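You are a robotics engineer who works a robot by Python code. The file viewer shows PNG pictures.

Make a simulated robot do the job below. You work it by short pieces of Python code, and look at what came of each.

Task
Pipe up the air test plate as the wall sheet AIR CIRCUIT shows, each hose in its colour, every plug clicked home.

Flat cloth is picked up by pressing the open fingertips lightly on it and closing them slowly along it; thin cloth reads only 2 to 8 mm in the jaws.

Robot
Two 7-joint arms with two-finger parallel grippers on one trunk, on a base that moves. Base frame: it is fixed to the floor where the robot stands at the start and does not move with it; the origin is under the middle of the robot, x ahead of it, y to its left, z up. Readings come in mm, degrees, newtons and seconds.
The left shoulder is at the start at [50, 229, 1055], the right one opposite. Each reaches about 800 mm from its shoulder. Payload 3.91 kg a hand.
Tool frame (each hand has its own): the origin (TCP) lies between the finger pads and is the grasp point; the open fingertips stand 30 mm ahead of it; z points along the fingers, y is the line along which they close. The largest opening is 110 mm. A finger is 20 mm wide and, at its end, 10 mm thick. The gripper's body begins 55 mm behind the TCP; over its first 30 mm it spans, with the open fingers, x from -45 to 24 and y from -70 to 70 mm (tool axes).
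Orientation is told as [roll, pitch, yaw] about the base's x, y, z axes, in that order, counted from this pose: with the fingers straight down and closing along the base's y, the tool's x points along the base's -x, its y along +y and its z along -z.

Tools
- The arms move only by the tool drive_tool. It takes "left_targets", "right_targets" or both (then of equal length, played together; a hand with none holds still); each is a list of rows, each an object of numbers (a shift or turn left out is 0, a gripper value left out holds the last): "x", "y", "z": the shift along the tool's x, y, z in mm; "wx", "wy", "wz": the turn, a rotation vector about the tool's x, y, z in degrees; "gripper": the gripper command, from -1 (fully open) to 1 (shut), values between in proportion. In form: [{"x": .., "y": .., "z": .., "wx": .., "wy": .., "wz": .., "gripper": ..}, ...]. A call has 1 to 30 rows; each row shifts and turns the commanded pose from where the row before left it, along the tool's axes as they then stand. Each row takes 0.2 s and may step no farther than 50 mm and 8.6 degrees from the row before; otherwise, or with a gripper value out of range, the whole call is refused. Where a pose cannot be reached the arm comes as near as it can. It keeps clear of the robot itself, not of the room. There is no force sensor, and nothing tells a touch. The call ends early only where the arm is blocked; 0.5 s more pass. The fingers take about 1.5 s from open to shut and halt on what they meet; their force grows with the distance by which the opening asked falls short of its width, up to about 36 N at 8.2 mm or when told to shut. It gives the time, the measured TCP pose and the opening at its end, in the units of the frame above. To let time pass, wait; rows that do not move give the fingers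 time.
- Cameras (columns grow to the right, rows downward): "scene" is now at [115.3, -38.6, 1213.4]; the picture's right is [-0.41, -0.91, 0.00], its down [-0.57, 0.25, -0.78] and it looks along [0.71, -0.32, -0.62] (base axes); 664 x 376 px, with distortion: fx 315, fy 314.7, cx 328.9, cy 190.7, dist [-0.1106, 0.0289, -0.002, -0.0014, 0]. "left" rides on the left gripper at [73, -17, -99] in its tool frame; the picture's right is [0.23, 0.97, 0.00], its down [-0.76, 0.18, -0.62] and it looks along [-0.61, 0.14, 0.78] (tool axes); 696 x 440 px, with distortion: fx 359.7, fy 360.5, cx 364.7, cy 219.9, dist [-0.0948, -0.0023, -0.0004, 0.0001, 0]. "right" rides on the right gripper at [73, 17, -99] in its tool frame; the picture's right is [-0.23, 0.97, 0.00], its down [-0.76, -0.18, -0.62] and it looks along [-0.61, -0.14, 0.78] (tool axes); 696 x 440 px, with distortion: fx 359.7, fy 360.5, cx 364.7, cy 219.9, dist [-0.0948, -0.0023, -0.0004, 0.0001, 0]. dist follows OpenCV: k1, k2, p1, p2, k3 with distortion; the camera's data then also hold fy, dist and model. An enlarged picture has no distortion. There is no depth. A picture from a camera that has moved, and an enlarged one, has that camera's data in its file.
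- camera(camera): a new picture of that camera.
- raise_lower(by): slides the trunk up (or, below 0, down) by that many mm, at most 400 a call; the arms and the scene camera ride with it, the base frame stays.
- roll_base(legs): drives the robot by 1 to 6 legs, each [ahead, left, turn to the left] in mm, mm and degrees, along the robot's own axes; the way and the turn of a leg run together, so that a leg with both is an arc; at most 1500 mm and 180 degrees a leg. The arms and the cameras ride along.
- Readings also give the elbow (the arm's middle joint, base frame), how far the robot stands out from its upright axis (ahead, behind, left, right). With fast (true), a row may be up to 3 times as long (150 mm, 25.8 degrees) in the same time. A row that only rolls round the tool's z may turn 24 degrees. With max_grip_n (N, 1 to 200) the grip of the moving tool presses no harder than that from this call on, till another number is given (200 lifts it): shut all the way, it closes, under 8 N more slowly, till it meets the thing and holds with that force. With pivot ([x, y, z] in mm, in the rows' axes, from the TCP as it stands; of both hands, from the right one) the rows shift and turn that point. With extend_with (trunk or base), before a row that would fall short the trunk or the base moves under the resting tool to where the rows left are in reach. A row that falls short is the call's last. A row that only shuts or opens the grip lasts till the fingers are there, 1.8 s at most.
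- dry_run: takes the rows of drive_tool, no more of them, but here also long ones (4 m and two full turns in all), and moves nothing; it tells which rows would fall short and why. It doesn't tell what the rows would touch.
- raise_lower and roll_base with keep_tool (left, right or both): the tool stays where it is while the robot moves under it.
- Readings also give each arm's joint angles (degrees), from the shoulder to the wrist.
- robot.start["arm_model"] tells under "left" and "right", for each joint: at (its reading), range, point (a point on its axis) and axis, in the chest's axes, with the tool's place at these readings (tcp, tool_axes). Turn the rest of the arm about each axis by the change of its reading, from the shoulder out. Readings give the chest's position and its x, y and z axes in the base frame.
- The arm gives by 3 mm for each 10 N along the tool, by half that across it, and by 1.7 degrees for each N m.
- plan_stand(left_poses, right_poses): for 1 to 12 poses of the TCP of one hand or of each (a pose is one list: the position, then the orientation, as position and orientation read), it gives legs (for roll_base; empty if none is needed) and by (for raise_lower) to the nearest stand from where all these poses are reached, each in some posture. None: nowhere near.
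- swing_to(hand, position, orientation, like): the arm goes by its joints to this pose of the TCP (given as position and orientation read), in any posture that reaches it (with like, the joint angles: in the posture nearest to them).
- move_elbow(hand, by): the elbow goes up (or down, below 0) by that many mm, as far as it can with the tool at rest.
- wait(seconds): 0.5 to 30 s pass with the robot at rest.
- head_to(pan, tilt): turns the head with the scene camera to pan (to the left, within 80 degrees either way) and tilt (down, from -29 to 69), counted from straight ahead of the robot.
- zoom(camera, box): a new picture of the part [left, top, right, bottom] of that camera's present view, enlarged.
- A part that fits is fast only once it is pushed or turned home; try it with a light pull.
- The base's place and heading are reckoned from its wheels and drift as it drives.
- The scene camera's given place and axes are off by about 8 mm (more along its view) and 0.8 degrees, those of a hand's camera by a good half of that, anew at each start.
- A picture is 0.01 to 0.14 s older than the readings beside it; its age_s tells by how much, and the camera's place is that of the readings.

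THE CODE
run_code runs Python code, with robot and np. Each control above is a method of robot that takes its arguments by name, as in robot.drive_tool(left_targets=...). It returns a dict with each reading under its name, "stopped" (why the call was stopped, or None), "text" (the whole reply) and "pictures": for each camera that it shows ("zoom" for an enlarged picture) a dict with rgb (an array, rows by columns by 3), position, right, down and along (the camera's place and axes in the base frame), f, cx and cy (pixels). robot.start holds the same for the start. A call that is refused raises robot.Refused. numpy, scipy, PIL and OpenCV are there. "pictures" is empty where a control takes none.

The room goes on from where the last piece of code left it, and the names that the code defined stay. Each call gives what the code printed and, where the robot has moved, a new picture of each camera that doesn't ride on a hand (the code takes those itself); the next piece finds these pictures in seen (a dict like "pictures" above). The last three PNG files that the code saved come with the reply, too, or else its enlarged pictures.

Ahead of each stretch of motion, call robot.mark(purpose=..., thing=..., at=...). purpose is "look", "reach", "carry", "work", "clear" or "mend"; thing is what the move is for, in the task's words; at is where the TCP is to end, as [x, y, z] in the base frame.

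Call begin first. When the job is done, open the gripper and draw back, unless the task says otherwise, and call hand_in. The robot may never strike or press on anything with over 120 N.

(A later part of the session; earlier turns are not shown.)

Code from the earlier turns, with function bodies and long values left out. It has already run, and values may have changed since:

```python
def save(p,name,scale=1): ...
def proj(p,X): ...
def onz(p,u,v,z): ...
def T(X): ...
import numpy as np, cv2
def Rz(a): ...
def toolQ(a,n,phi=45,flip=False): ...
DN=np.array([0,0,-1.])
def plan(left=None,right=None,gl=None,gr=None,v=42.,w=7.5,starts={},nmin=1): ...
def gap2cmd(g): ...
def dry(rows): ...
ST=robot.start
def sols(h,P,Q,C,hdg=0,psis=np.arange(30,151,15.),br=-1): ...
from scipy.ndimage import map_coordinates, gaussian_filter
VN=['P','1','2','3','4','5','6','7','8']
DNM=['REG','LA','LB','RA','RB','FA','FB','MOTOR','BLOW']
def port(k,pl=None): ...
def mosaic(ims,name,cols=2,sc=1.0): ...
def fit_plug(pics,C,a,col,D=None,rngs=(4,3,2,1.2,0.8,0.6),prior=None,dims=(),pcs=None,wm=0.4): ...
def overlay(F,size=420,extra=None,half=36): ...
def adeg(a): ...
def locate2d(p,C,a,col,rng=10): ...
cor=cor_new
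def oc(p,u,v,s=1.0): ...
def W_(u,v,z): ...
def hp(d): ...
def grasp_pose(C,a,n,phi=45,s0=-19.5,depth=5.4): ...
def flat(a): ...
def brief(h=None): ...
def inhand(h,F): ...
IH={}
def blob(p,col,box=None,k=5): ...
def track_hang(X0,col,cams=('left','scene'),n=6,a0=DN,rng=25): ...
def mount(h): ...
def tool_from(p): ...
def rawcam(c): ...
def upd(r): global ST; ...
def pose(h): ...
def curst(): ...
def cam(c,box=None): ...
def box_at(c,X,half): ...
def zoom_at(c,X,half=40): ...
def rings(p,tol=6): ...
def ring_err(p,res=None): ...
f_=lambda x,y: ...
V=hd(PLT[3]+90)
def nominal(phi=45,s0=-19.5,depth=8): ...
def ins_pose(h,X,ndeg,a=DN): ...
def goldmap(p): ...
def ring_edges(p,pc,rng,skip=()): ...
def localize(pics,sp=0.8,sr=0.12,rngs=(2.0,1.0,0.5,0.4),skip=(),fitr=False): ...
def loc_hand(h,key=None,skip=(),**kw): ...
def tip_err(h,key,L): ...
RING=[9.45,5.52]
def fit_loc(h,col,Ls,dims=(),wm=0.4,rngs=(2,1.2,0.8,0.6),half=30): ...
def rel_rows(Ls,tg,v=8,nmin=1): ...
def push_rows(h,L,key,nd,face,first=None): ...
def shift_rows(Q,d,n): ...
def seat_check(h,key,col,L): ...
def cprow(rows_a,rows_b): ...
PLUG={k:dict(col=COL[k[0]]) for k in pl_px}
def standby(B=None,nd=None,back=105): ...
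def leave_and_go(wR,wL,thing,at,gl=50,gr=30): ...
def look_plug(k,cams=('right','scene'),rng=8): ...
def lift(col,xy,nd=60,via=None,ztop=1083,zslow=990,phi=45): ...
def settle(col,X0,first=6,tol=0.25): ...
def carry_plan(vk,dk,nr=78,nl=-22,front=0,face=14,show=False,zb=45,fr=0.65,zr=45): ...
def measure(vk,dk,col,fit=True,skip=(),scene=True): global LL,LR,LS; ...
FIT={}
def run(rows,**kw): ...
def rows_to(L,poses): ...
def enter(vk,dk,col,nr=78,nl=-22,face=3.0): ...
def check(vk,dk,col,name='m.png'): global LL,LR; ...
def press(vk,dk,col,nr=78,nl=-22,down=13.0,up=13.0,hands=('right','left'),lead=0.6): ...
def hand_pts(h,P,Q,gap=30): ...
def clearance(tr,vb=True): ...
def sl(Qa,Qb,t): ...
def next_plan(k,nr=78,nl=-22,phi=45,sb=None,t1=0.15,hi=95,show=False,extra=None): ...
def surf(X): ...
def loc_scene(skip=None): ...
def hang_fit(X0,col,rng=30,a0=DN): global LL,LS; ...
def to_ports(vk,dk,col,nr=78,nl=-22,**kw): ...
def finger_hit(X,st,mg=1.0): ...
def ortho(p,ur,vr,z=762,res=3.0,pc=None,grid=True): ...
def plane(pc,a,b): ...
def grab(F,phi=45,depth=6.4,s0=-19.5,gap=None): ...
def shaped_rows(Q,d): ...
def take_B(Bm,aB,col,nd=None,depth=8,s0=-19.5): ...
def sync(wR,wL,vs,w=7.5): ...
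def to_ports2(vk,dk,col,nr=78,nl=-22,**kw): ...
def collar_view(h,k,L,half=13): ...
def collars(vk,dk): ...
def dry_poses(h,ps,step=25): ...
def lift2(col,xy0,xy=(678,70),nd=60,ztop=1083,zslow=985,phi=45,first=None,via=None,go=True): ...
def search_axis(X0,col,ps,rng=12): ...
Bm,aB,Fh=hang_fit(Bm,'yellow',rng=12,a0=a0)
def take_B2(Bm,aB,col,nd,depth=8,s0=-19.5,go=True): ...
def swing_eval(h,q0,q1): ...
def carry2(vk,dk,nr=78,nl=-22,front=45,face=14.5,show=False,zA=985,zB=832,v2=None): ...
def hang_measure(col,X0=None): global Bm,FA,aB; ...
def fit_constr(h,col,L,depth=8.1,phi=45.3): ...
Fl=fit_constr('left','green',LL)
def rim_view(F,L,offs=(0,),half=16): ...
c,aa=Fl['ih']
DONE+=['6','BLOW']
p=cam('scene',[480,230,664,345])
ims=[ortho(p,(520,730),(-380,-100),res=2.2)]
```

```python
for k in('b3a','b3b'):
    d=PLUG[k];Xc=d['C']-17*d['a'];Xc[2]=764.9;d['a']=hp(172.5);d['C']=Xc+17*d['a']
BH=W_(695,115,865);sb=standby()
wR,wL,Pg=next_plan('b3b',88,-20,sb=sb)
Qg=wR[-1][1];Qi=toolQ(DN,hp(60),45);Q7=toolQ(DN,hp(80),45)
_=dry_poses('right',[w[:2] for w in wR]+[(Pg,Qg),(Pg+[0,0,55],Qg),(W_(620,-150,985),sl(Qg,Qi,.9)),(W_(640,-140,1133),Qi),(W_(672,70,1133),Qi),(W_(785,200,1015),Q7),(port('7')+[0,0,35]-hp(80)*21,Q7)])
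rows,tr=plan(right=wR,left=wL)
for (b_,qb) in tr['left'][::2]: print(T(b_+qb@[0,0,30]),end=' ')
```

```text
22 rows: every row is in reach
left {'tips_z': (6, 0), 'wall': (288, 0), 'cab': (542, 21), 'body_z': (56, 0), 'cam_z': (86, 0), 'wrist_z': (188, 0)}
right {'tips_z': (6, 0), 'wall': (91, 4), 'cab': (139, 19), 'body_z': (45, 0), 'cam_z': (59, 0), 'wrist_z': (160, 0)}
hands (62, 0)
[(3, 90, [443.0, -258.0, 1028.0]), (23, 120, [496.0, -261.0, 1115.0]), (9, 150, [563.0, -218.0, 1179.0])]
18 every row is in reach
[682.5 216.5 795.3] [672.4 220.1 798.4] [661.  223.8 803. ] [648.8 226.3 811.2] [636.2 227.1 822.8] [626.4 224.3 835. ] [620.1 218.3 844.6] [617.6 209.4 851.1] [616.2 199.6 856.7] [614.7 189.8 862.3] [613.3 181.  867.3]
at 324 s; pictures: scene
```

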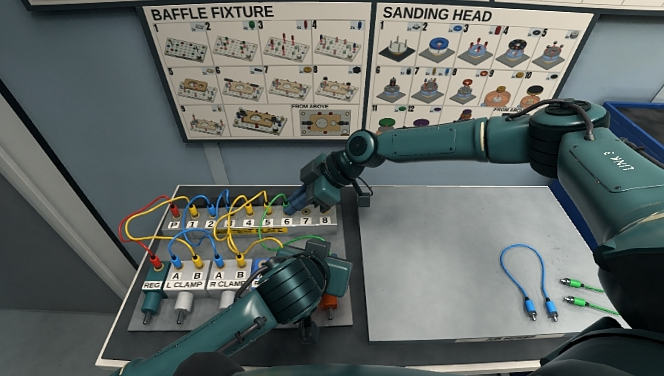

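```python
r=leave_and_go(wR,wL,'blue hose plug',Pg,gr=28)
F=look_plug('b3b');p=cam('scene',[160,170,360,300]);p2=cam('left',[300,0,696,250])
mosaic(overlay(F,half=50)+[p['rgb'],p2['rgb']],'m.png',cols=3,sc=0.8)
```

```text
left T [596.  191.5 893.7] ori [0.2, -45.1, -58.3] gap 50.4 q [40.3, 6.3, -74.3, 118.4, 20.6, -78.7, 32.7] elb [401.7 534.8 903.7]
right T [ 579.3 -186.8  823.1] ori [0.3, 44.8, -27.3] gap 28.1 q [89.6, 93.0, -124.1, 92.8, 107.4, -96.4, 22.5] elb [ 474.2 -268.6 1129. ]
t 329.2 chest [306.0, 124.2, 1140.3]
[(array([-1.4, -0.7,  0.3]), 0.92), (array([-0.5, -0.7, -0.5]), 0.88)]
b3b hand view [ 548.9 -182.   764.9] was [ 550.3 -181.6  764.9] [171.7  -0.1] [(36, 36, 0.08)]
at 329 s; pictures: scene, m.png
```

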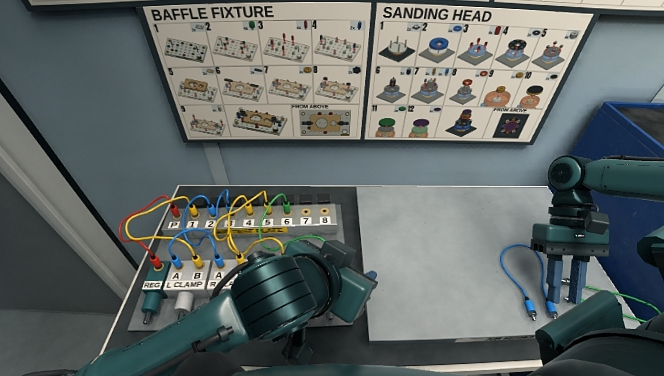

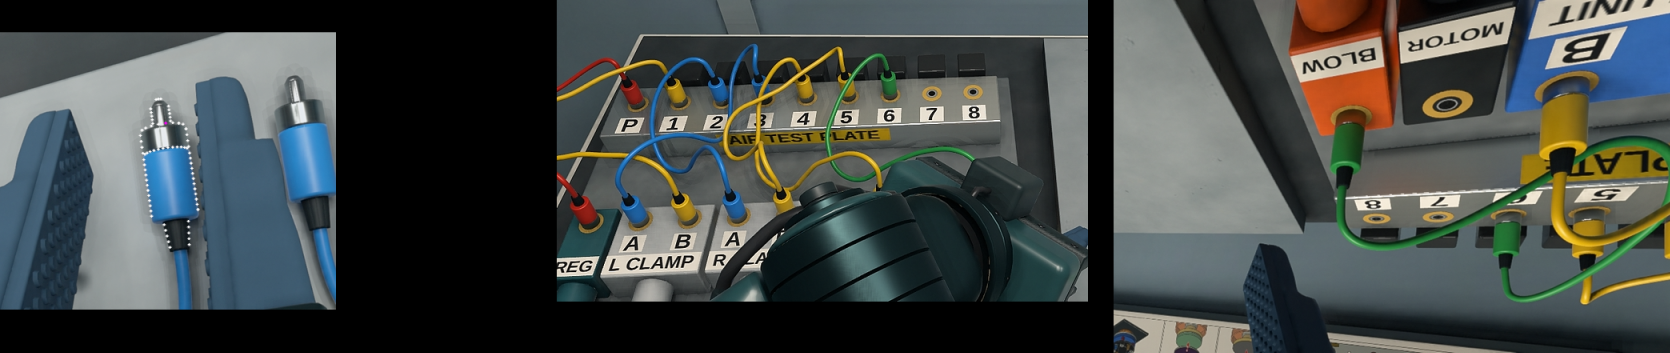

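```python
def lift3(col,xy0,xyz,nd=60,zmid=1080,zslow=985,phi=45,first=None,go=True,after=None):
    P,Q=pose('right');Qi=toolQ(DN,hp(nd),phi)
    w=(first or [(P+[0,0,55],sl(Q,Qi,0.03),28)])+[(W_(*xy0,zslow),sl(Q,Qi,0.9),36),(W_(*xy0,zmid),Qi,14)]
    rows,tr=plan(right=w,w=8.0);n=len(tr['right']);rows['right_targets']+=shaped_rows(Qi,W_(*xyz)-W_(*xy0,zmid));d=dry(rows);clearance(tr)
    if after: ex,_=plan(right=after,starts={'right':(W_(*xyz),Qi)});d2=dry({'right_targets':rows['right_targets']+ex['right_targets']});go=go and 'every row' in d2['text']
    if 'every row is in reach' not in d['text'] or not go: return None
    robot.mark(purpose='carry',thing=col+' hose',at=W_(*xyz).tolist())
    if len(rows['right_targets'])>30 and n<=30:
        r=run({'right_targets':rows['right_targets'][:n]});r=run({'right_targets':rows['right_targets'][n:]})
    else: r=run(rows)
    brief('right');return r
r=grab(F,depth=6.2,gap=24)
if 11<ST['right_finger_gap']<14:
    r=lift3('blue',(605,-175),(672,70,1133),after=[(W_(785,200,1015),Q7),(port('7')+[0,0,35]-hp(80)*21,Q7)])
    if r: hang_measure('blue',W_(700,115,868))
```

```text
gap 12.3 err [0.4 0.8 1. ]
33 rows: every row is in reach
right {'tips_z': (12, 0), 'wall': (205, 0), 'cab': (102, 19), 'body_z': (48, 0), 'cam_z': (162, 0), 'wrist_z': (145, 0)}
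45 rows: every row is in reach
right T [ 671.2   72.  1132. ] ori [-0.1, -45.0, 40.2] gap 12.2 q [108.0, 96.3, -75.9, 133.9, 110.8, -68.8, 1.5] elb [ 459.9 -279.3 1140.4]
t 338.8 chest [306.2, 124.0, 1138.6]
t 344.8 moved 34.52 0.87
t 349.4 moved 2.21 0.87
t 354.0 moved 0.0 0.87
scene [-0.18, -0.08, 0.04, 0.0, 0.01, -0.03] ['7', '8'] 0.06
left loc: dTCP [-0.28, 0.61, -0.51] rot [-0.01, -0.03, 0.07] sd [0.48, 0.2, 0.49] ['7', '8', 'MOTOR'] 200 0.17 [0.07, -0.08]
B [713.1 119.1 858.6] tri [712.9 119.6 858.9] [-0.4 -5.2] [0.87, 0.79] [0.1, 0.1] [(36, 36, 0.1), (42, 42, 0.1)]
in hand C [8.4, 0.11, 37.43] phi 45.4 side 0.0 s0 -18.3 depth 7.6 q [(9, 9, 0.05), (5, 5, 0.12)] sd [0.08, 0.06, 0.06, 0.25, 0.23]
at 354 s; pictures: scene, m.png
```

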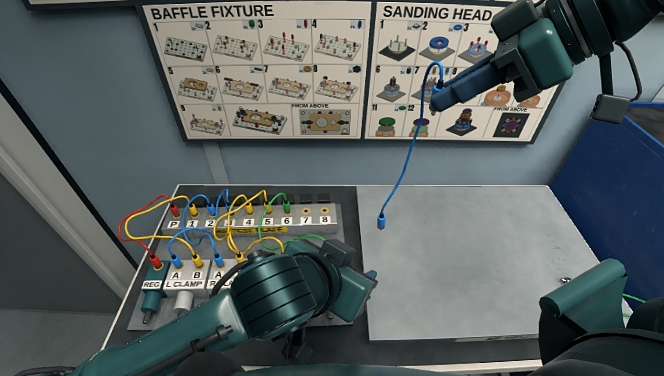

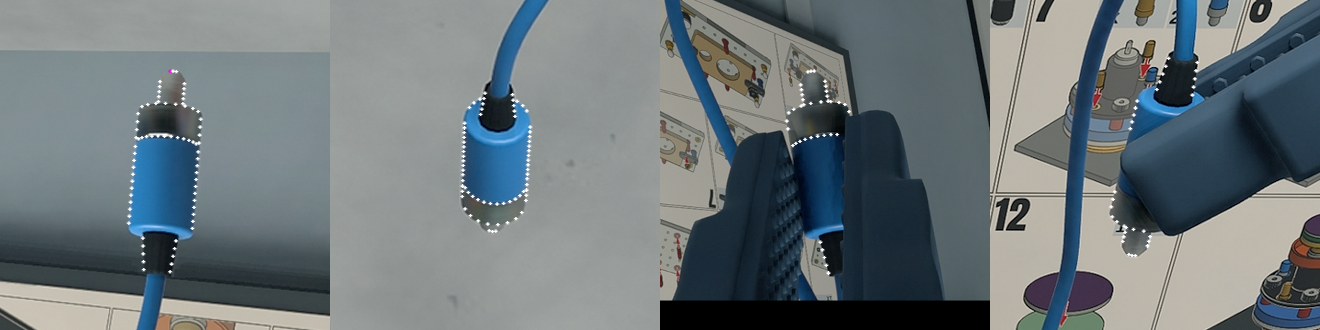

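```python
IH['right']=nominal(45.5,-18.9,5.8)
if take_B(Bm,aB,'blue'): to_ports2('7','FA','blue',82,-15,front=48,zA=985,v2=215,zB=836)
```

```text
7 rows: every row is in reach
gap 12.7 err [ 0.9 -1.2  0.3] [44.8, -6.7, -71.4, 89.8, 26.1, -62.1, 26.5]
15 rows: every row is in reach
left {'tips_z': (20, 14), 'wall': (258, 0), 'cab': (495, 0), 'body_z': (70, 14), 'cam_z': (100, 14), 'wrist_z': (202, 14)}
right {'tips_z': (19, 14), 'wall': (108, 14), 'cab': (320, 0), 'body_z': (69, 14), 'cam_z': (71, 14), 'wrist_z': (172, 14)}
hands (108, 13)
plug distance [258, 256, 256, 249, 240, 237, 238, 239, 222, 195, 172, 159, 153, 152, 152]
left T [663.2 342.3 828.7] ori [-0.5, -45.0, -34.6] gap 12.6 q [34.7, 22.0, -65.4, 112.8, 14.4, -68.9, 39.7] elb [344.7 607.6 903.4]
right T [810.2 233.6 830.2] ori [0.0, -45.7, 62.2] gap 12.2 q [69.9, 52.1, -93.6, 88.7, 110.3, -31.4, -45.4] elb [ 626.1 -132.  1069.6]
t 360.1 chest [305.2, 121.9, 1140.0]
right loc: dTCP [-0.58, -1.19, -0.76] rot [-0.04, -0.01, -0.0] sd [0.05, 0.08, 0.05] ['7', '8', 'FA', 'MOTOR'] 369 0.24 [0.04, 0.02]
left loc: dTCP [-0.67, 0.65, 0.55] rot [-0.06, -0.06, 0.02] sd [0.13, 0.08, 0.07] ['7', '8', 'FA', 'MOTOR'] 359 0.37 [-0.04, 0.08]
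scene [-0.29, 0.03, 0.07, -0.02, 0.01, -0.01] 3
right in hand C [7.52, -0.32, 38.73] phi 46.7 side -0.5 s0 -18.7 depth 5.7 q [(8, 8, 0.07), (8, 8, 0.08), (15, 15, 0.2)] sd [0.09, 0.07, 0.04, 0.28, 0.26] {}
   change [-0.02, -0.32, -0.38]
left in hand C [9.86, -0.15, 37.89] phi 45.6 side 0.1 s0 -19.7 depth 8.3 q [(18, 23, 0.13), (10, 10, 0.11), (7, 8, 0.27)] sd [0.03, 0.08, 0.04, 0.24, 0.22] {}
   change [0.41, -0.15, -0.25]
right 7 tip-port [0.68, -1.94, 5.76] face 14.66 tilt [0.0, 0.1]
left FA tip-port [-0.94, 0.7, 4.89] face 13.79 tilt [-0.1, -0.2]
at 360 s; pictures: scene, m.png
```

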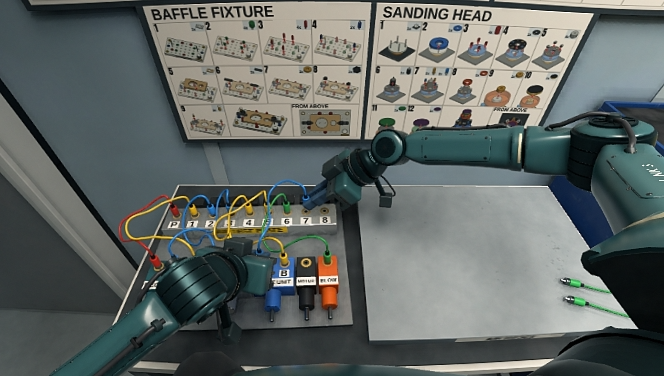

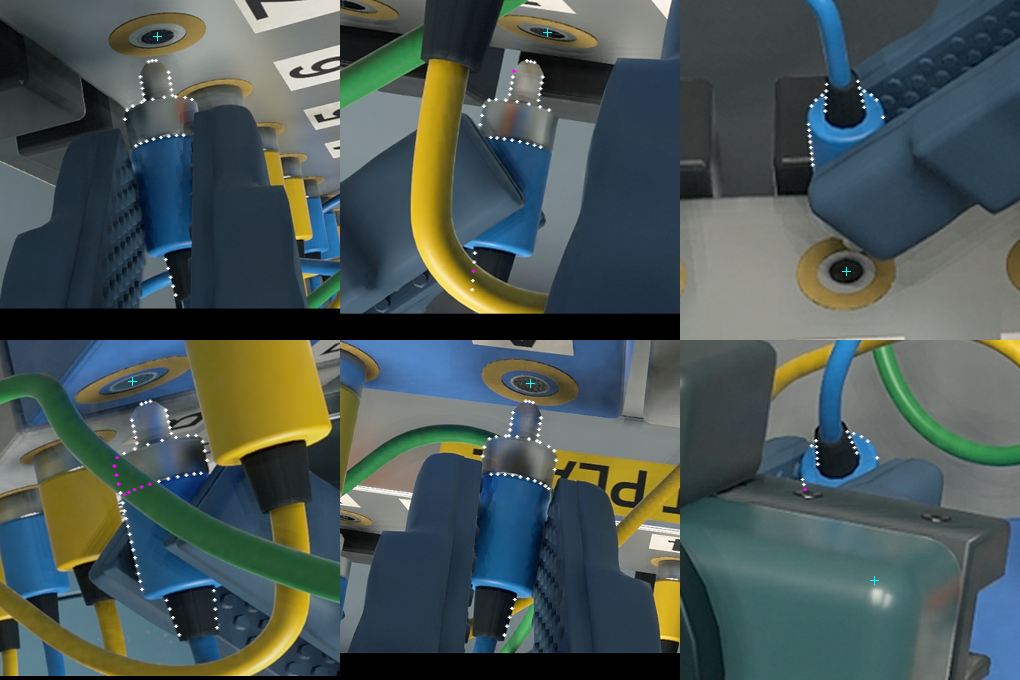

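```python
for h in FIT: IH[h]=FIT[h]['ih']
r=enter('7','FA','blue',82,-15);er,el=check('7','FA','blue')
```

```text
right loc: dTCP [0.08, -1.63, 1.47] rot [-0.09, 0.1, 0.04] sd [0.09, 0.18, 0.12] ['8', 'MOTOR'] 180 0.35 [0.03, 0.01]
right 7 tip-port [-0.12, 0.02, -2.81] face 6.09 tilt [0.7, -0.2]
right 7 seen face [-0.18, 0.07, 6.08] [ 0.7 -0.6] [(8, 8, 0.07)] slip -0.01
left loc: dTCP [-0.62, 0.04, -0.22] rot [-0.05, -0.07, 0.01] sd [0.41, 0.61, 0.31] ['8', 'MOTOR'] 124 0.22 [0.05, -0.1]
left FA tip-port [0.07, -0.24, -2.8] face 6.1 tilt [0.2, 0.0]
left FA seen face [-0.03, -0.21, 6.07] [0.  0.2] [(10, 10, 0.14)] slip -0.03
gaps 12.2 12.6
at 362 s; pictures: scene, m.png
```

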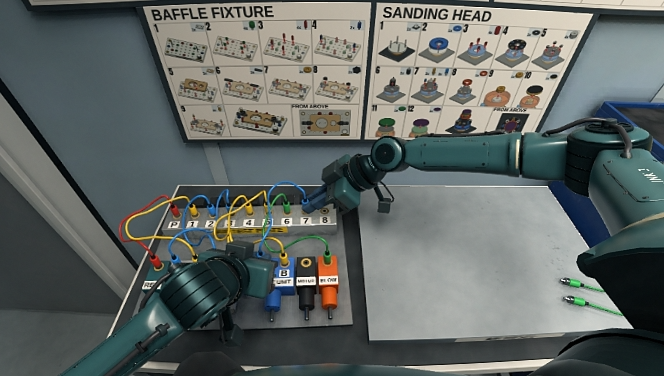

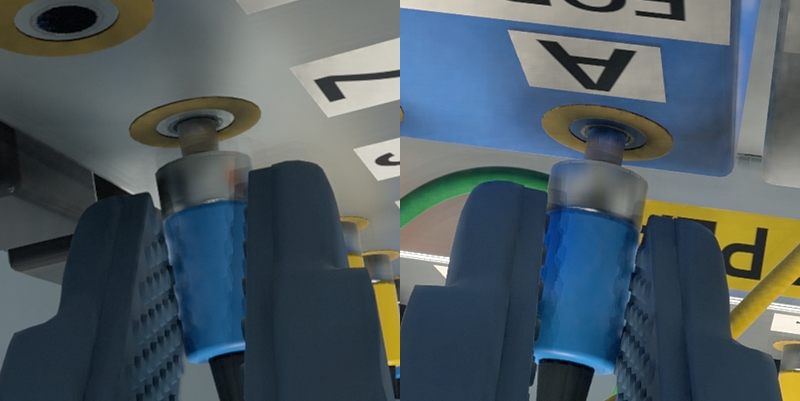

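```python
r=press('7','FA','blue',82,-15,down=13.5,up=13.0);er,el=check('7','FA','blue');collars('7','FA')
```

```text
right loc: dTCP [-1.51, -0.79, 0.46] rot [-0.08, 0.01, 0.1] sd [0.12, 0.26, 0.12] ['8', 'MOTOR'] 126 0.34 [0.02, 0.0]
right 7 tip-port [-0.07, 0.14, -9.62] face -0.72 tilt [0.5, -0.5]
right 7 seen face [-0.12, -0.21, 0.08] [2.1 3.4] [(8, 8, 0.03)] slip 0.8
left loc: dTCP [-0.01, -0.09, -0.56] rot [0.05, 0.04, -0.0] sd [0.44, 0.6, 0.28] ['MOTOR'] 99 0.17 [0.03, -0.12]
left FA tip-port [-0.19, -0.06, -9.42] face -0.52 tilt [-0.5, -0.0]
left FA seen face [-0.17, -0.02, -0.08] [ 2.6 -0.6] [(10, 10, 0.08)] slip 0.44
gaps 12.2 12.6
at 364 s; pictures: scene, m.png
```

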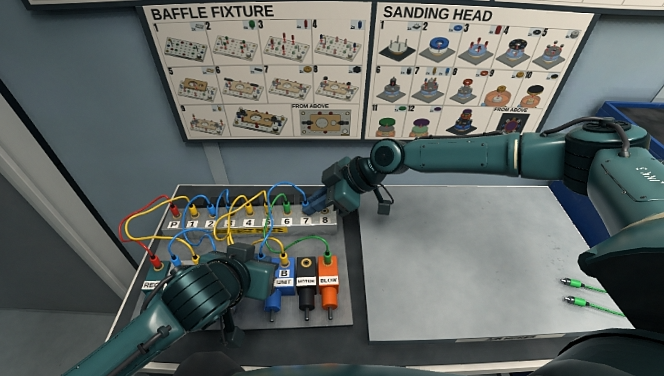

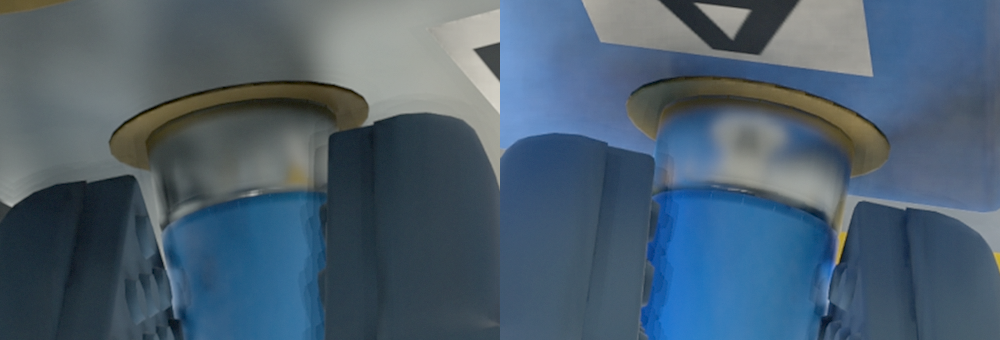

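```python
DONE+=['7','FA']
d=PLUG['g2b'];Xc=d['C']-17*d['a'];Xc[2]=765.2;d['C']=Xc+17*d['a']
Pg45,Qg45=grasp_pose(d['C'],d['a'],DN);print('45 deg:');clearance({'right':[(Pg45,Qg45)]})
Pg,Qg=grasp_pose(d['C'],d['a'],DN,70,-22,5.6);PR_,QR_=pose('right');PL_,QL_=pose('left');nr,nl=82,-15
Qv=toolQ(hp(165),DN,85)
wR=[(PR_-hp(nr)*35+[0,0,10],QR_,25),(PR_-hp(nr)*70-V*45+[0,0,75],sl(QR_,Qv,0.2)),(W_(680,-60,900),Qv),(Pg+[0,0,85],Qg),(Pg+[0,0,35],Qg,30)]
l1=PL_-hp(nl)*35+[0,0,10];wL=[(l1,QL_,25),(W_(598,325,868),QL_),sb]
rows,tr=plan(right=wR,left=wL,w=8.2);dd=dry(rows);clearance(tr)
print([(round(s[0]),int(s[1]),s[2].round().tolist(),T(s[3]+ST['chest position']).round().tolist()) for s in sols('right',Pg,Qg,ST['chest position'],-0.3,np.arange(60,151,30.))])
a2=hp(105);C2=W_(600,-150,765.2)+17*a2
P2,Q2=grasp_pose(C2,a2,DN,70,-22,5.6);P3,Q3=grasp_pose(C2,a2,DN);clearance({'right':[(P3,Q3)]})
_=dry_poses('right',[w[:2] for w in wR]+[(Pg,Qg),(P2,Q2),(P3,Q3),(W_(620,-200,985),sl(Q3,Qi,.9)),(W_(620,-200,1080),Qi),(W_(672,70,1133),Qi),(W_(785,180,1015),Q7),(port('8')+[0,0,35]-hp(80)*21,Q7)],step=30)
```

```text
45 deg:
right {'tips_z': (2, 0), 'wall': (334, 0), 'cab': (-27, 0), 'body_z': (37, 0), 'cam_z': (151, 0), 'wrist_z': (160, 0)}
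30 rows: every row is in reach
left {'tips_z': (6, 0), 'wall': (296, 0), 'cab': (542, 29), 'body_z': (56, 0), 'cam_z': (85, 0), 'wrist_z': (187, 0)}
right {'tips_z': (6, 0), 'wall': (108, 3), 'cab': (51, 27), 'body_z': (54, 0), 'cam_z': (55, 0), 'wrist_z': (156, 0)}
hands (113, 0)
[(20, 60, [-44.0, 31.0, 60.0, 103.0, 73.0, -95.0, 96.0], [270.0, -201.0, 948.0]), (10, 90, [111.0, 137.0, -124.0, 103.0, 91.0, -71.0, 99.0], [265.0, -257.0, 1051.0]), (23, 120, [81.0, 124.0, -120.0, 103.0, 112.0, -48.0, 94.0], [314.0, -283.0, 1154.0]), (14, 150, [36.0, 116.0, -100.0, 103.0, 150.0, -30.0, 69.0], [403.0, -273.0, 1230.0])]
right {'tips_z': (2, 0), 'wall': (263, 0), 'cab': (68, 0), 'body_z': (37, 0), 'cam_z': (151, 0), 'wrist_z': (133, 0)}
23 every row is in reach
at 364 s; pictures: scene
```

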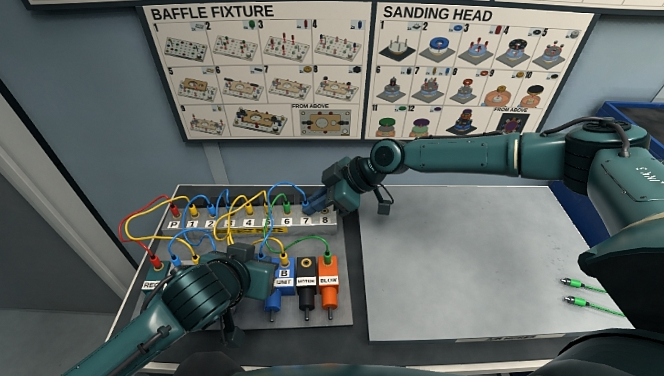

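```python
robot.mark(purpose='clear',thing='let go of the blue plugs',at=wR[0][0].tolist())
rows,tr=plan(right=wR,left=wL,w=8.2,gl=(gap2cmd(50),0.5),gr=(gap2cmd(28),0.4))
r=run({k:[{'gripper':gap2cmd(25)}] for k in rows})
robot.mark(purpose='reach',thing='green hose plug',at=Pg.tolist())
r=run(rows);brief()
F=look_plug('g2b',cams=('right',));p=cam('scene',[160,170,360,300]);p2=cam('right')
mosaic(overlay(F,half=50)+[p['rgb'],p2['rgb']],'m.png',cols=3,sc=0.8)
```

```text
left T [595.5 190.9 890.7] ori [0.3, -45.0, -58.2] gap 50.6 q [39.2, 6.2, -74.0, 118.1, 19.9, -78.4, 31.9] elb [398.7 532.5 902.9]
right T [ 572.8 -248.8  828.1] ori [-0.1, 20.3, -131.3] gap 28.2 q [93.6, 131.3, -116.1, 105.6, 102.6, -63.7, 98.5] elb [ 272.1 -271.7 1122.2]
t 371.1 chest [306.6, 124.5, 1141.6]
[(array([ 1.1, -0.1, -0.3]), 0.83)]
g2b hand view [ 580.8 -227.5  765.2] was [ 579.8 -227.4  765.2] [68.8 -0. ] [(49, 49, 0.05)]
at 371 s; pictures: scene, m.png
```

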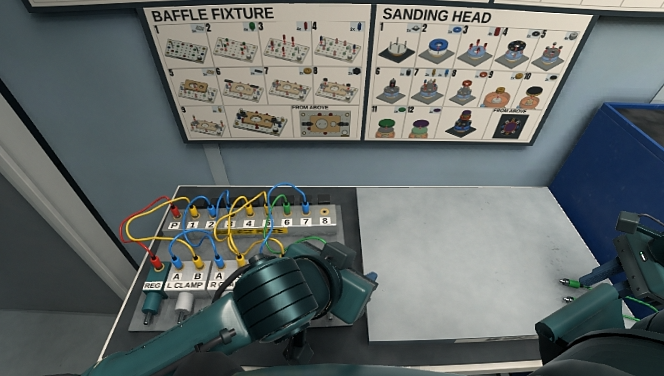

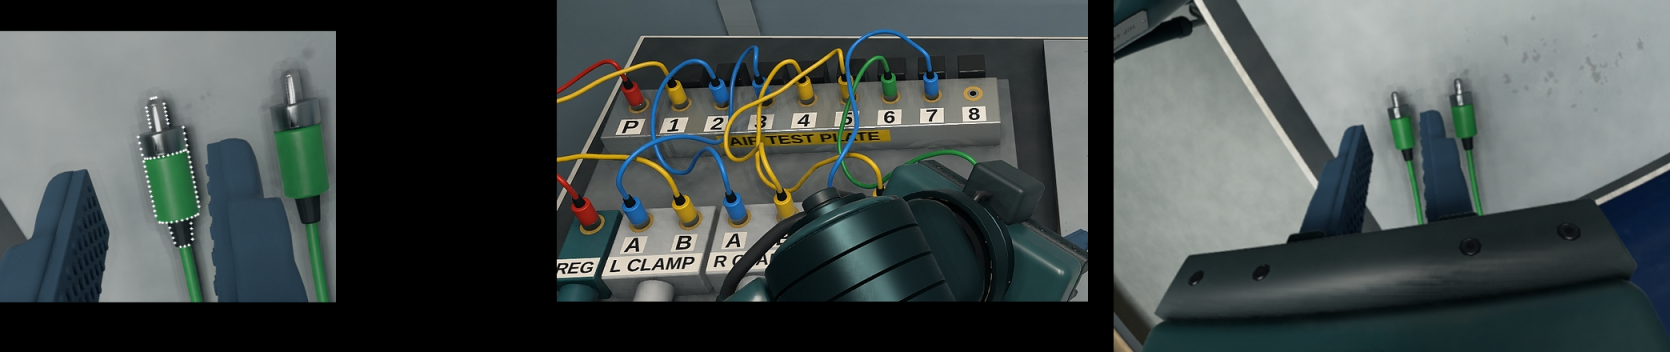

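```python
r=grab(F,phi=70,depth=5.6,s0=-22)
if 11<ST['right_finger_gap']<14:
    P,Q=pose('right');a1=F['a'];X1=F['C']-17*a1;a2=hp(86);X2=W_(596,-152,X1[2]);Rr=Rz(np.radians(86-adeg(a1)[0]))
    P2=X2+Rr@(P-X1);Q2=Rr@Q
    rows,tr=plan(right=[(P+(P2-P)*0.15+[0,0,5],sl(Q,Q2,.15),14),(P+(P2-P)*0.85+[0,0,5],sl(Q,Q2,.85),22),(P2+[0,0,0.2],Q2,12)]);rows['right_targets'].append({'gripper':gap2cmd(28)})
    robot.mark(purpose='carry',thing='green hose plug, away from the cabinet',at=P2.tolist())
    r=run(rows)
    C2=X2+17*a2;P3,Q3=grasp_pose(C2,a2,DN,45,-19.5,5.6)
    rows,tr=plan(right=[(P3+[0,0,16],Q3)],w=7);dd=dry(rows);clearance(tr)
    if 'every row' in dd['text']:
        robot.mark(purpose='reach',thing='green hose plug',at=P3.tolist());r=run(rows);brief('right')
        PLUG['g2b'].update(C=C2,a=a2);F=look_plug('g2b',rng=10)
        mosaic(overlay(F,half=45)+[F['others'][0]['rgb']],'m.png')
```

```text
gap 12.4 err [-0.6 -1.2  0.5]
6 rows: every row is in reach
right {'tips_z': (3, 0), 'wall': (301, 1), 'cab': (55, 5), 'body_z': (53, 5), 'cam_z': (149, 0), 'wrist_z': (148, 5)}
right T [ 596.2 -167.8  804.3] ori [0.2, 44.9, -113.8] gap 28.3 q [107.7, 123.8, -132.9, 96.2, 124.7, -69.6, 72.7] elb [ 320.6 -278.6 1075.8]
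t 376.7 chest [305.8, 124.0, 1137.9]
[(array([-1.4, -2.7, -0.2]), 0.69), (array([-0.8, -1.7, -0.7]), 0.57)]
g2b hand view [ 600.3 -138.4  765.1] was [ 597.2 -135.   765.2] [71.5 -0.1] [(36, 36, 0.11)]
at 377 s; pictures: scene, m.png
```

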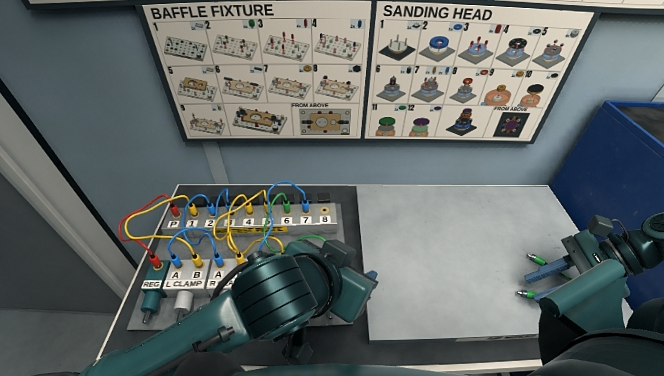

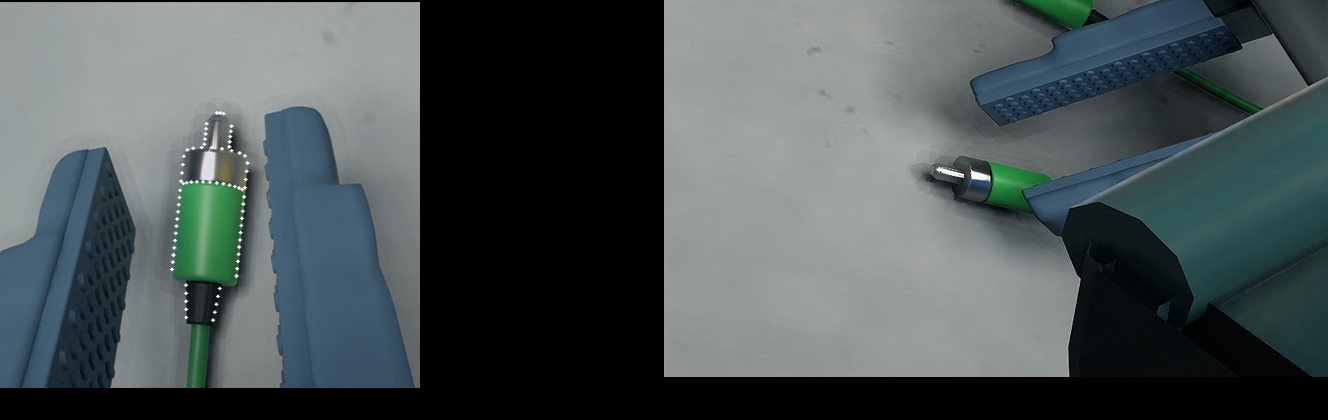

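```python
clearance({'right':[grasp_pose(F['C'],F['a'],DN)]})
r=grab(F,depth=6.2)
if 11<ST['right_finger_gap']<14:
    r=lift3('green',(630,-200),(672,70,1133),after=[(W_(785,180,1015),Q7),(port('8')+[0,0,35]-hp(80)*21,Q7)])
    if r: hang_measure('green',W_(700,115,868))
```

```text
right {'tips_z': (2, 0), 'wall': (314, 0), 'cab': (60, 0), 'body_z': (37, 0), 'cam_z': (151, 0), 'wrist_z': (133, 0)}
gap 11.8 err [-1.1 -0.   0.2]
41 rows: every row is in reach
right {'tips_z': (12, 0), 'wall': (272, 22), 'cab': (59, 4), 'body_z': (48, 0), 'cam_z': (161, 0), 'wrist_z': (143, 0)}
53 rows: every row is in reach
right T [ 672.5   71.8 1131.2] ori [0.4, -45.0, 39.7] gap 11.9 q [118.8, 96.2, -86.9, 134.0, 109.7, -69.6, 2.1] elb [ 461.2 -277.4 1133.4]
t 387.1 chest [305.0, 123.7, 1140.8]
t 393.1 moved 0.21 0.8
scene [-0.19, -0.09, 0.05, -0.01, 0.01, -0.01] ['8'] 0.08
left loc: dTCP [0.16, 0.34, 0.91] rot [-0.05, -0.05, 0.03] sd [0.62, 0.22, 0.63] ['8', 'MOTOR'] 136 0.17 [0.09, -0.08]
B [717.7 114.8 868.5] tri [717.8 114.9 868.7] [-1.4  0.4] [0.79, 0.82] [0.2, 0.2] [(36, 36, 0.1), (42, 42, 0.26)]
in hand C [8.51, 0.31, 37.59] phi 45.2 side 0.5 s0 -18.5 depth 7.7 q [(9, 9, 0.07), (5, 5, 0.09)] sd [0.08, 0.06, 0.06, 0.29, 0.22]
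at 393 s; pictures: scene, m.png
```

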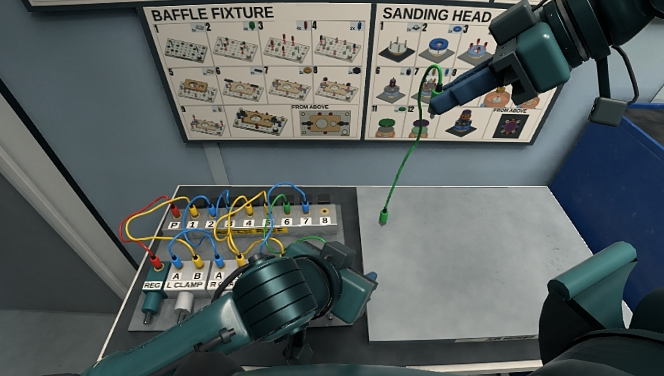

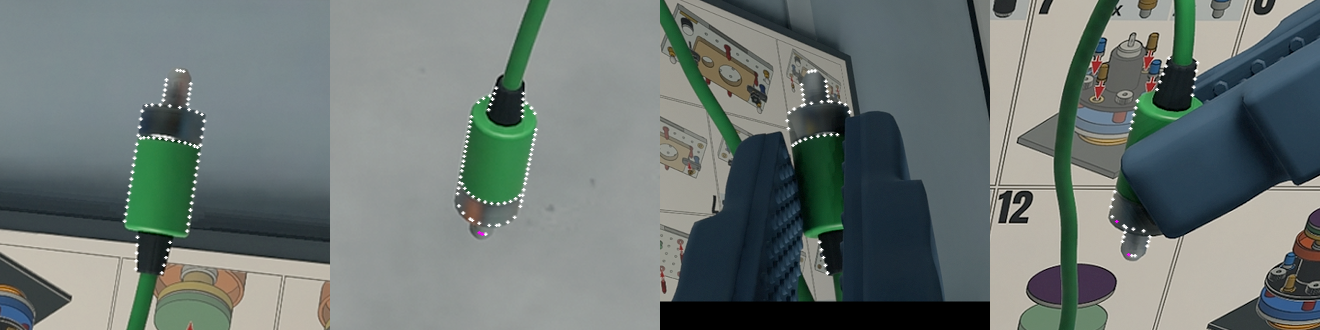

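```python
_re0=ring_edges
def plug_occ(P,camp):
    X=P[:,None]+(camp-P)[:,None]/np.linalg.norm(camp-P,axis=1)[:,None,None]*np.arange(0.5,160,1.0)[None,:,None];hit=np.zeros(len(P),bool)
    for k in DONE+EXTRA:
        d=X-port(k);hit|=((np.hypot(d[...,0],d[...,1])<np.where(d[...,2]<28,7.9,4.5))&(d[...,2]<(60 if k in DONE else 45))&(d[...,2]>-0.5)).any(1)
    return hit
EXTRA=[]
def ring_edges(p,pc,rng,skip=()):
    th=np.linspace(0,2*np.pi,32,endpoint=False);e=np.stack([np.cos(th),np.sin(th),0*th],1);tn=np.stack([-np.sin(th),np.cos(th),0*th],1);H,W=p['rgb'].shape[:2];gm=goldmap(p);out=[]
    for k in VN+DNM:
        X=port(k);dist=(X-pc['position'])@pc['along'];full=k in skip
        if dist<40: continue
        c=proj(pc,X)[0];ppm=pc['f']/dist
        if not(-5*ppm<c[0]<W+5*ppm and -5*ppm<c[1]<H+5*ppm): continue
        got=[]
        for ri,sg in((0,-1),) if full else((0,-1),(1,1)):
            P=X+e*RING[ri];uv=proj(pc,P);t=proj(pc,P+tn*.01)-uv;t/=np.linalg.norm(t,axis=1,keepdims=True);n=np.stack([t[:,1],-t[:,0]],1);dn=((proj(pc,P+e*.01)-uv)*n).sum(1)*100;n*=np.sign(dn)[:,None];wd=np.abs(dn)*(2.5 if full else 3.8)
            Rp=max(2,rng*ppm);ss=np.arange(-Rp-1,Rp+1.01,.5);cx=[uv[:,1,None]+n[:,1,None]*ss,uv[:,0,None]+n[:,0,None]*ss]
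            G=sg*np.gradient(map_coordinates(gm,cx,order=1,mode='nearest'),.5,axis=1);j=(G*np.exp(-.5*(ss/Rp)**2))[:,1:-1].argmax(1)+1;i=np.arange(32);g0,g1,g2=G[i,j-1],G[i,j],G[i,j+1];den=np.minimum(g0-2*g1+g2,-1e-6)
            s=ss[j]+.5*np.clip(.5*(g0-g2)/den,-1,1);tg=uv+n*s[:,None];ins=tg+n*sg*(wd/2)[:,None]
            ok=(g1>3)&(j>1)&(j<len(ss)-2)&(tg[:,0]>3)&(tg[:,0]<W-4)&(tg[:,1]>3)&(tg[:,1]<H-4)&(wd>2.2)&(map_coordinates(p['gk'],[ins[:,1],ins[:,0]],order=1,mode='nearest')>0.6)
            ok&=~finger_hit(P[:,None]+(pc['position']-P)[:,None]*np.linspace(0.01,0.8,90)[None,:,None],p['st'],1.0).any(1)
            ok&=~plug_occ(P,pc['position'])
            got.append((k,ri,P[ok],e[ok],tg[ok],n[ok],ppm))
        if sum(len(g[2]) for g in got)>=(9 if full else 20): out+=got
    return [g for g in out if len(g[2])]
LS=loc_scene();LL=loc_hand('left',skip=tuple(DONE),sp=1.2,rngs=(2,1,.5,.4))
Bm,aB,Fh=hang_fit(Bm,'green',rng=10)
IH['right']=nominal(45.5,-18.9,5.9)
if take_B(Bm,aB,'green'): to_ports2('8','MOTOR','green',82,-13,front=48,zA=990,v2=170,zB=838)
```

```text
scene [-0.82, 0.03, -0.39, -0.02, -0.06, -0.02] ['1', '2', '3', '4', '5', '6', '7', '8', 'LA', 'LB', 'P', 'RA', 'REG'] 0.12
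left loc: dTCP [0.58, 0.35, 0.25] rot [-0.07, -0.17, -0.0] sd [0.19, 0.13, 0.2] ['5', '6', '7', '8', 'BLOW', 'FB', 'MOTOR'] 240 0.21 [-0.01, -0.08]
scene [-0.88, 0.03, -0.5, -0.01, -0.07, -0.02] ['1', '2', '3', '4', '5', '6', '7', '8', 'LA', 'LB', 'P', 'RA', 'REG'] 0.11
left loc: dTCP [0.56, 0.34, 0.26] rot [-0.07, -0.17, -0.01] sd [0.19, 0.13, 0.2] ['5', '6', '7', '8', 'BLOW', 'FB', 'MOTOR'] 240 0.2 [-0.0, -0.08]
B [718.  114.8 867.9] tri [717.9 114.7 868.3] [-2.6  1.3] [0.87, 0.83] [0.0, 0.0] [(36, 36, 0.07), (42, 42, 0.16)]
8 rows: every row is in reach
gap 12.4 err [ 1.1 -1.6 -0.6] [47.3, -11.5, -70.1, 85.8, 26.8, -70.0, 24.1]
15 rows: every row is in reach
left {'tips_z': (20, 14), 'wall': (252, 0), 'cab': (481, 0), 'body_z': (70, 14), 'cam_z': (100, 14), 'wrist_z': (202, 14)}
right {'tips_z': (19, 14), 'wall': (106, 14), 'cab': (320, 0), 'body_z': (93, 14), 'cam_z': (71, 14), 'wrist_z': (172, 14)}
hands (98, 13)
plug distance [250, 250, 252, 247, 237, 230, 229, 222, 199, 175, 155, 142, 136, 135, 135]
left T [662.9 262.7 829.8] ori [-0.2, -45.0, -32.7] gap 12.4 q [35.4, 8.8, -71.7, 106.9, 5.2, -75.8, 47.1] elb [378.4 541.6 888.9]
right T [808.  194.3 830.4] ori [-0.5, -45.1, 62.6] gap 11.8 q [77.3, 57.2, -104.8, 90.9, 122.1, -28.5, -55.6] elb [ 621.5 -154.8 1095.3]
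t 399.4 chest [306.5, 123.5, 1139.9]
right loc: dTCP [-0.32, -2.18, -0.26] rot [-0.02, -0.04, 0.01] sd [0.07, 0.08, 0.05] ['4', '6', '7', '8', 'BLOW', 'FB', 'MOTOR'] 262 0.25 [0.05, 0.04]
left loc: dTCP [-0.68, 0.34, 0.2] rot [-0.07, -0.12, -0.05] sd [0.06, 0.05, 0.03] ['5', '6', 'BLOW', 'FA', 'FB', 'MOTOR', 'RA', 'RB'] 313 0.28 [-0.04, -0.03]
scene [-0.4, 0.04, -0.25, -0.02, -0.02, -0.02] 13
right in hand C [7.83, 0.03, 39.29] phi 45.9 side 0.2 s0 -19.3 depth 5.7 q [(9, 9, 0.07), (0, 0, None), (14, 14, 0.19)] sd [0.12, 0.14, 0.06, 0.26, 0.74] {}
   change [0.21, 0.03, 0.25]
left in hand C [10.72, -0.1, 37.84] phi 47.5 side 0.1 s0 -20.6 depth 8.2 q [(23, 23, 0.1), (10, 10, 0.06), (0, 0, None)] sd [0.04, 0.08, 0.04, 0.25, 0.23] {}
   change [1.27, -0.1, -0.29]
right 8 tip-port [-0.95, -2.77, 6.24] face 15.14 tilt [0.4, -0.3]
left MOTOR tip-port [-0.83, 1.63, 5.71] face 14.61 tilt [0.2, -0.1]
at 399 s; pictures: scene, m.png
```

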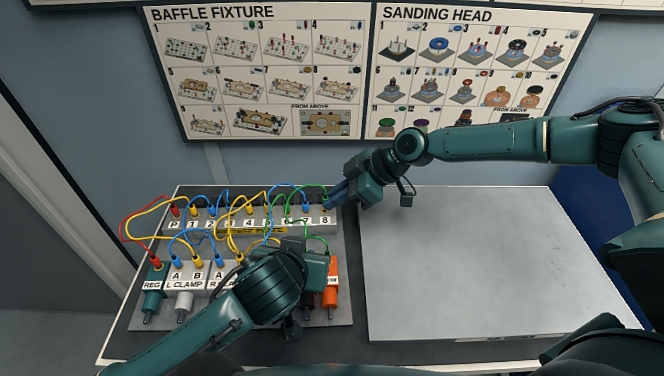

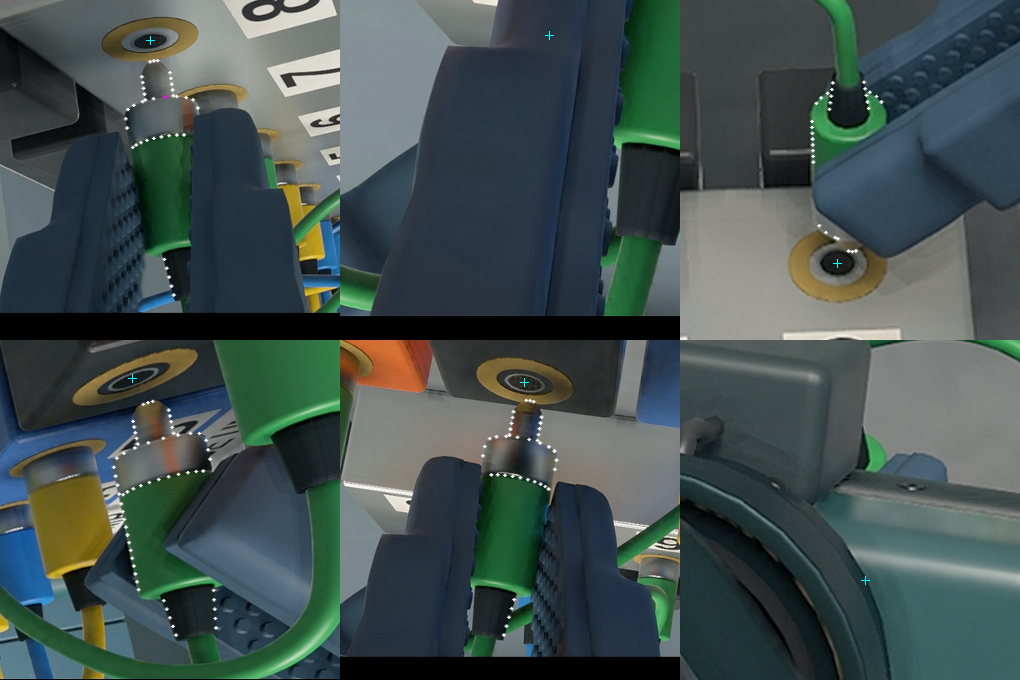

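```python
for h in FIT: IH[h]=FIT[h]['ih']
r=enter('8','MOTOR','green',82,-13);EXTRA=['8','MOTOR'];er,el=check('8','MOTOR','green')
```

```text
right loc: dTCP [-1.58, -0.74, 0.04] rot [-0.0, -0.03, 0.0] sd [0.12, 0.16, 0.08] ['8', 'BLOW', 'FB', 'MOTOR'] 88 0.31 [-0.02, 0.0]
right 8 tip-port [-0.15, -0.28, -3.27] face 5.63 tilt [-0.3, 0.4]
right 8 seen face [-0.02, -0.05, 5.57] [-0.4  0.5] [(9, 9, 0.05)] slip -0.06
left loc: dTCP [0.52, 0.14, -0.63] rot [0.05, 0.09, 0.03] sd [0.07, 0.05, 0.03] ['BLOW', 'FA', 'FB', 'MOTOR', 'RA', 'RB'] 222 0.34 [-0.06, 0.0]
left MOTOR tip-port [-0.13, 0.03, -2.62] face 6.28 tilt [0.3, 0.3]
left MOTOR seen face [0.19, -0.07, 5.92] [-3.5  0.5] [(9, 10, 0.08)] slip -0.37
gaps 11.8 12.4
at 401 s; pictures: scene, m.png
```

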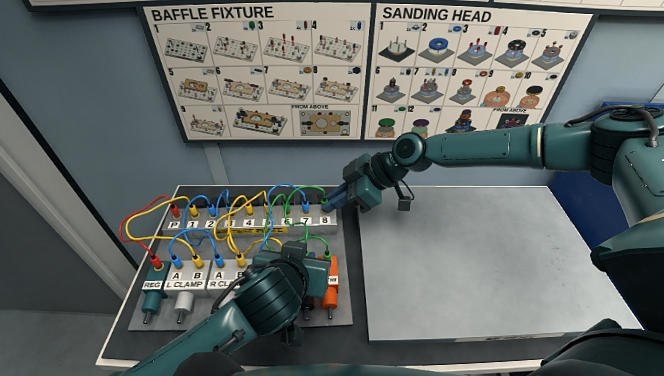

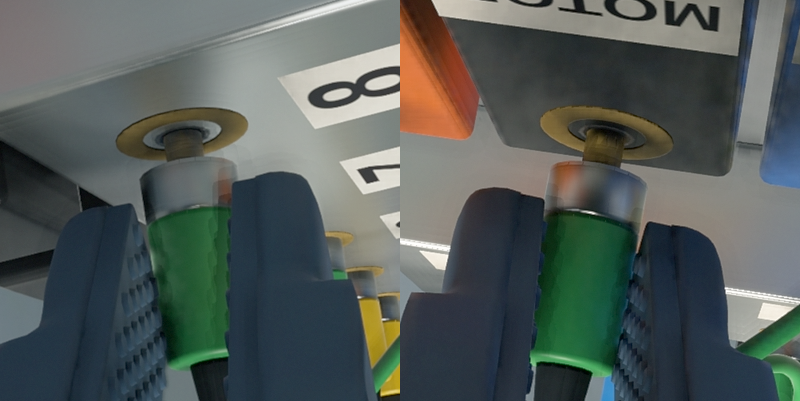

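```python
r=press('8','MOTOR','green',82,-13,down=13.5,up=13.0);er,el=check('8','MOTOR','green');collars('8','MOTOR')
```

```text
right loc: dTCP [-0.82, -0.55, -0.24] rot [-0.01, 0.03, 0.04] sd [0.25, 0.86, 0.39] ['BLOW'] 23 0.16 [-0.01, 0.0]
right 8 tip-port [-0.44, 0.64, -9.81] face -0.91 tilt [-0.7, 0.1]
right 8 seen face [-0.31, -0.01, -0.56] [-0.3  0.4] [(8, 8, 0.09)] slip 0.36
left loc: dTCP [-0.55, -1.05, -0.79] rot [-0.01, 0.1, 0.01] sd [0.07, 0.05, 0.03] ['BLOW', 'FA', 'FB', 'MOTOR', 'RB'] 197 0.31 [-0.08, 0.0]
left MOTOR tip-port [-0.17, 0.1, -9.31] face -0.41 tilt [-0.5, 0.3]
left MOTOR seen face [0.02, -0.01, -0.14] [-1.2  0.2] [(9, 10, 0.09)] slip 0.27
gaps 11.8 12.4
at 403 s; pictures: scene, m.png
```

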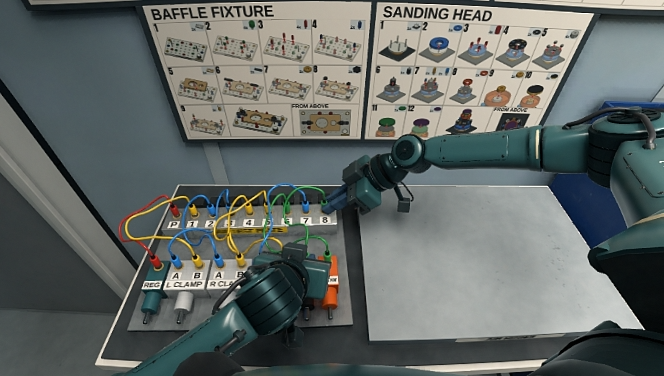

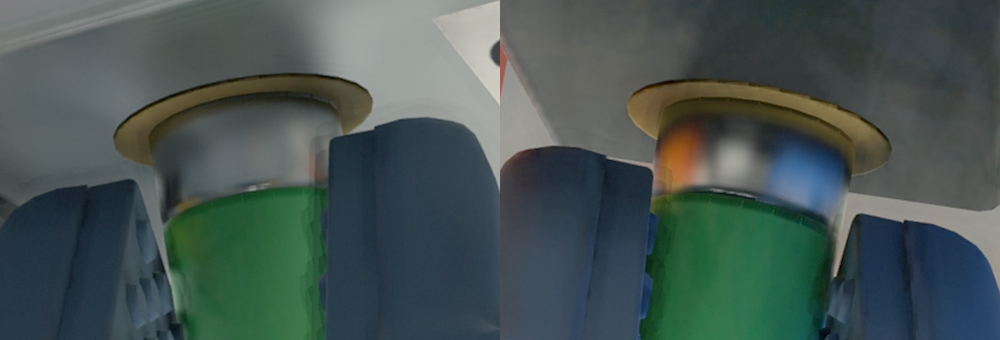

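```python
DONE+=['8','MOTOR'];EXTRA=[]
PR_,QR_=pose('right');PL_,QL_=pose('left');nr,nl=82,-13
wR=[(PR_-hp(nr)*35+[0,0,10],QR_,25),(W_(765,30,900),toolQ(DN,hp(75),45))]
wL=[(PL_-hp(nl)*35+[0,0,10],QL_,25),(W_(595,300,865),QL_),(W_(560,520,900),toolQ(DN,hp(-35),42))]
rows,tr=plan(right=wR,left=wL,gl=(-1.0,0.6),gr=(-1.0,0.6),v=36);dd=dry(rows);clearance(tr)
if 'every row' in dd['text']:
    robot.mark(purpose='clear',thing='let go and draw back from the air test plate',at=wR[-1][0].tolist())
    r=run({k:[{'gripper':gap2cmd(25)}] for k in rows});r=run(rows);brief()
    p=cam('scene',[110,170,350,305]);save(p,'z1.png',1.6)
    p1=cam('left');p2=cam('right');mosaic([p1['rgb'],p2['rgb']],'m.png')
```

```text
11 rows: every row is in reach
left {'tips_z': (9, 0), 'wall': (300, 0), 'cab': (604, 0), 'body_z': (56, 0), 'cam_z': (84, 0), 'wrist_z': (217, 0)}
right {'tips_z': (6, 0), 'wall': (105, 0), 'cab': (268, 10), 'body_z': (78, 0), 'cam_z': (57, 0), 'wrist_z': (158, 0)}
hands (111, 0)
left T [557.4 518.6 902.2] ori [0.1, -42.6, -55.0] gap 110.3 q [41.1, 70.9, -57.5, 130.1, 69.1, -45.8, 0.6] elb [ 196.6  750.7 1060.1]
right T [764.5  31.2 901.5] ori [-0.4, -45.2, 55.3] gap 109.8 q [79.2, 89.2, -98.6, 107.4, 124.2, -39.8, -60.6] elb [ 496.1 -260.2 1131.5]
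t 406.9 chest [306.8, 123.2, 1140.0]
at 407 s; pictures: scene, z1.png, m.png
```

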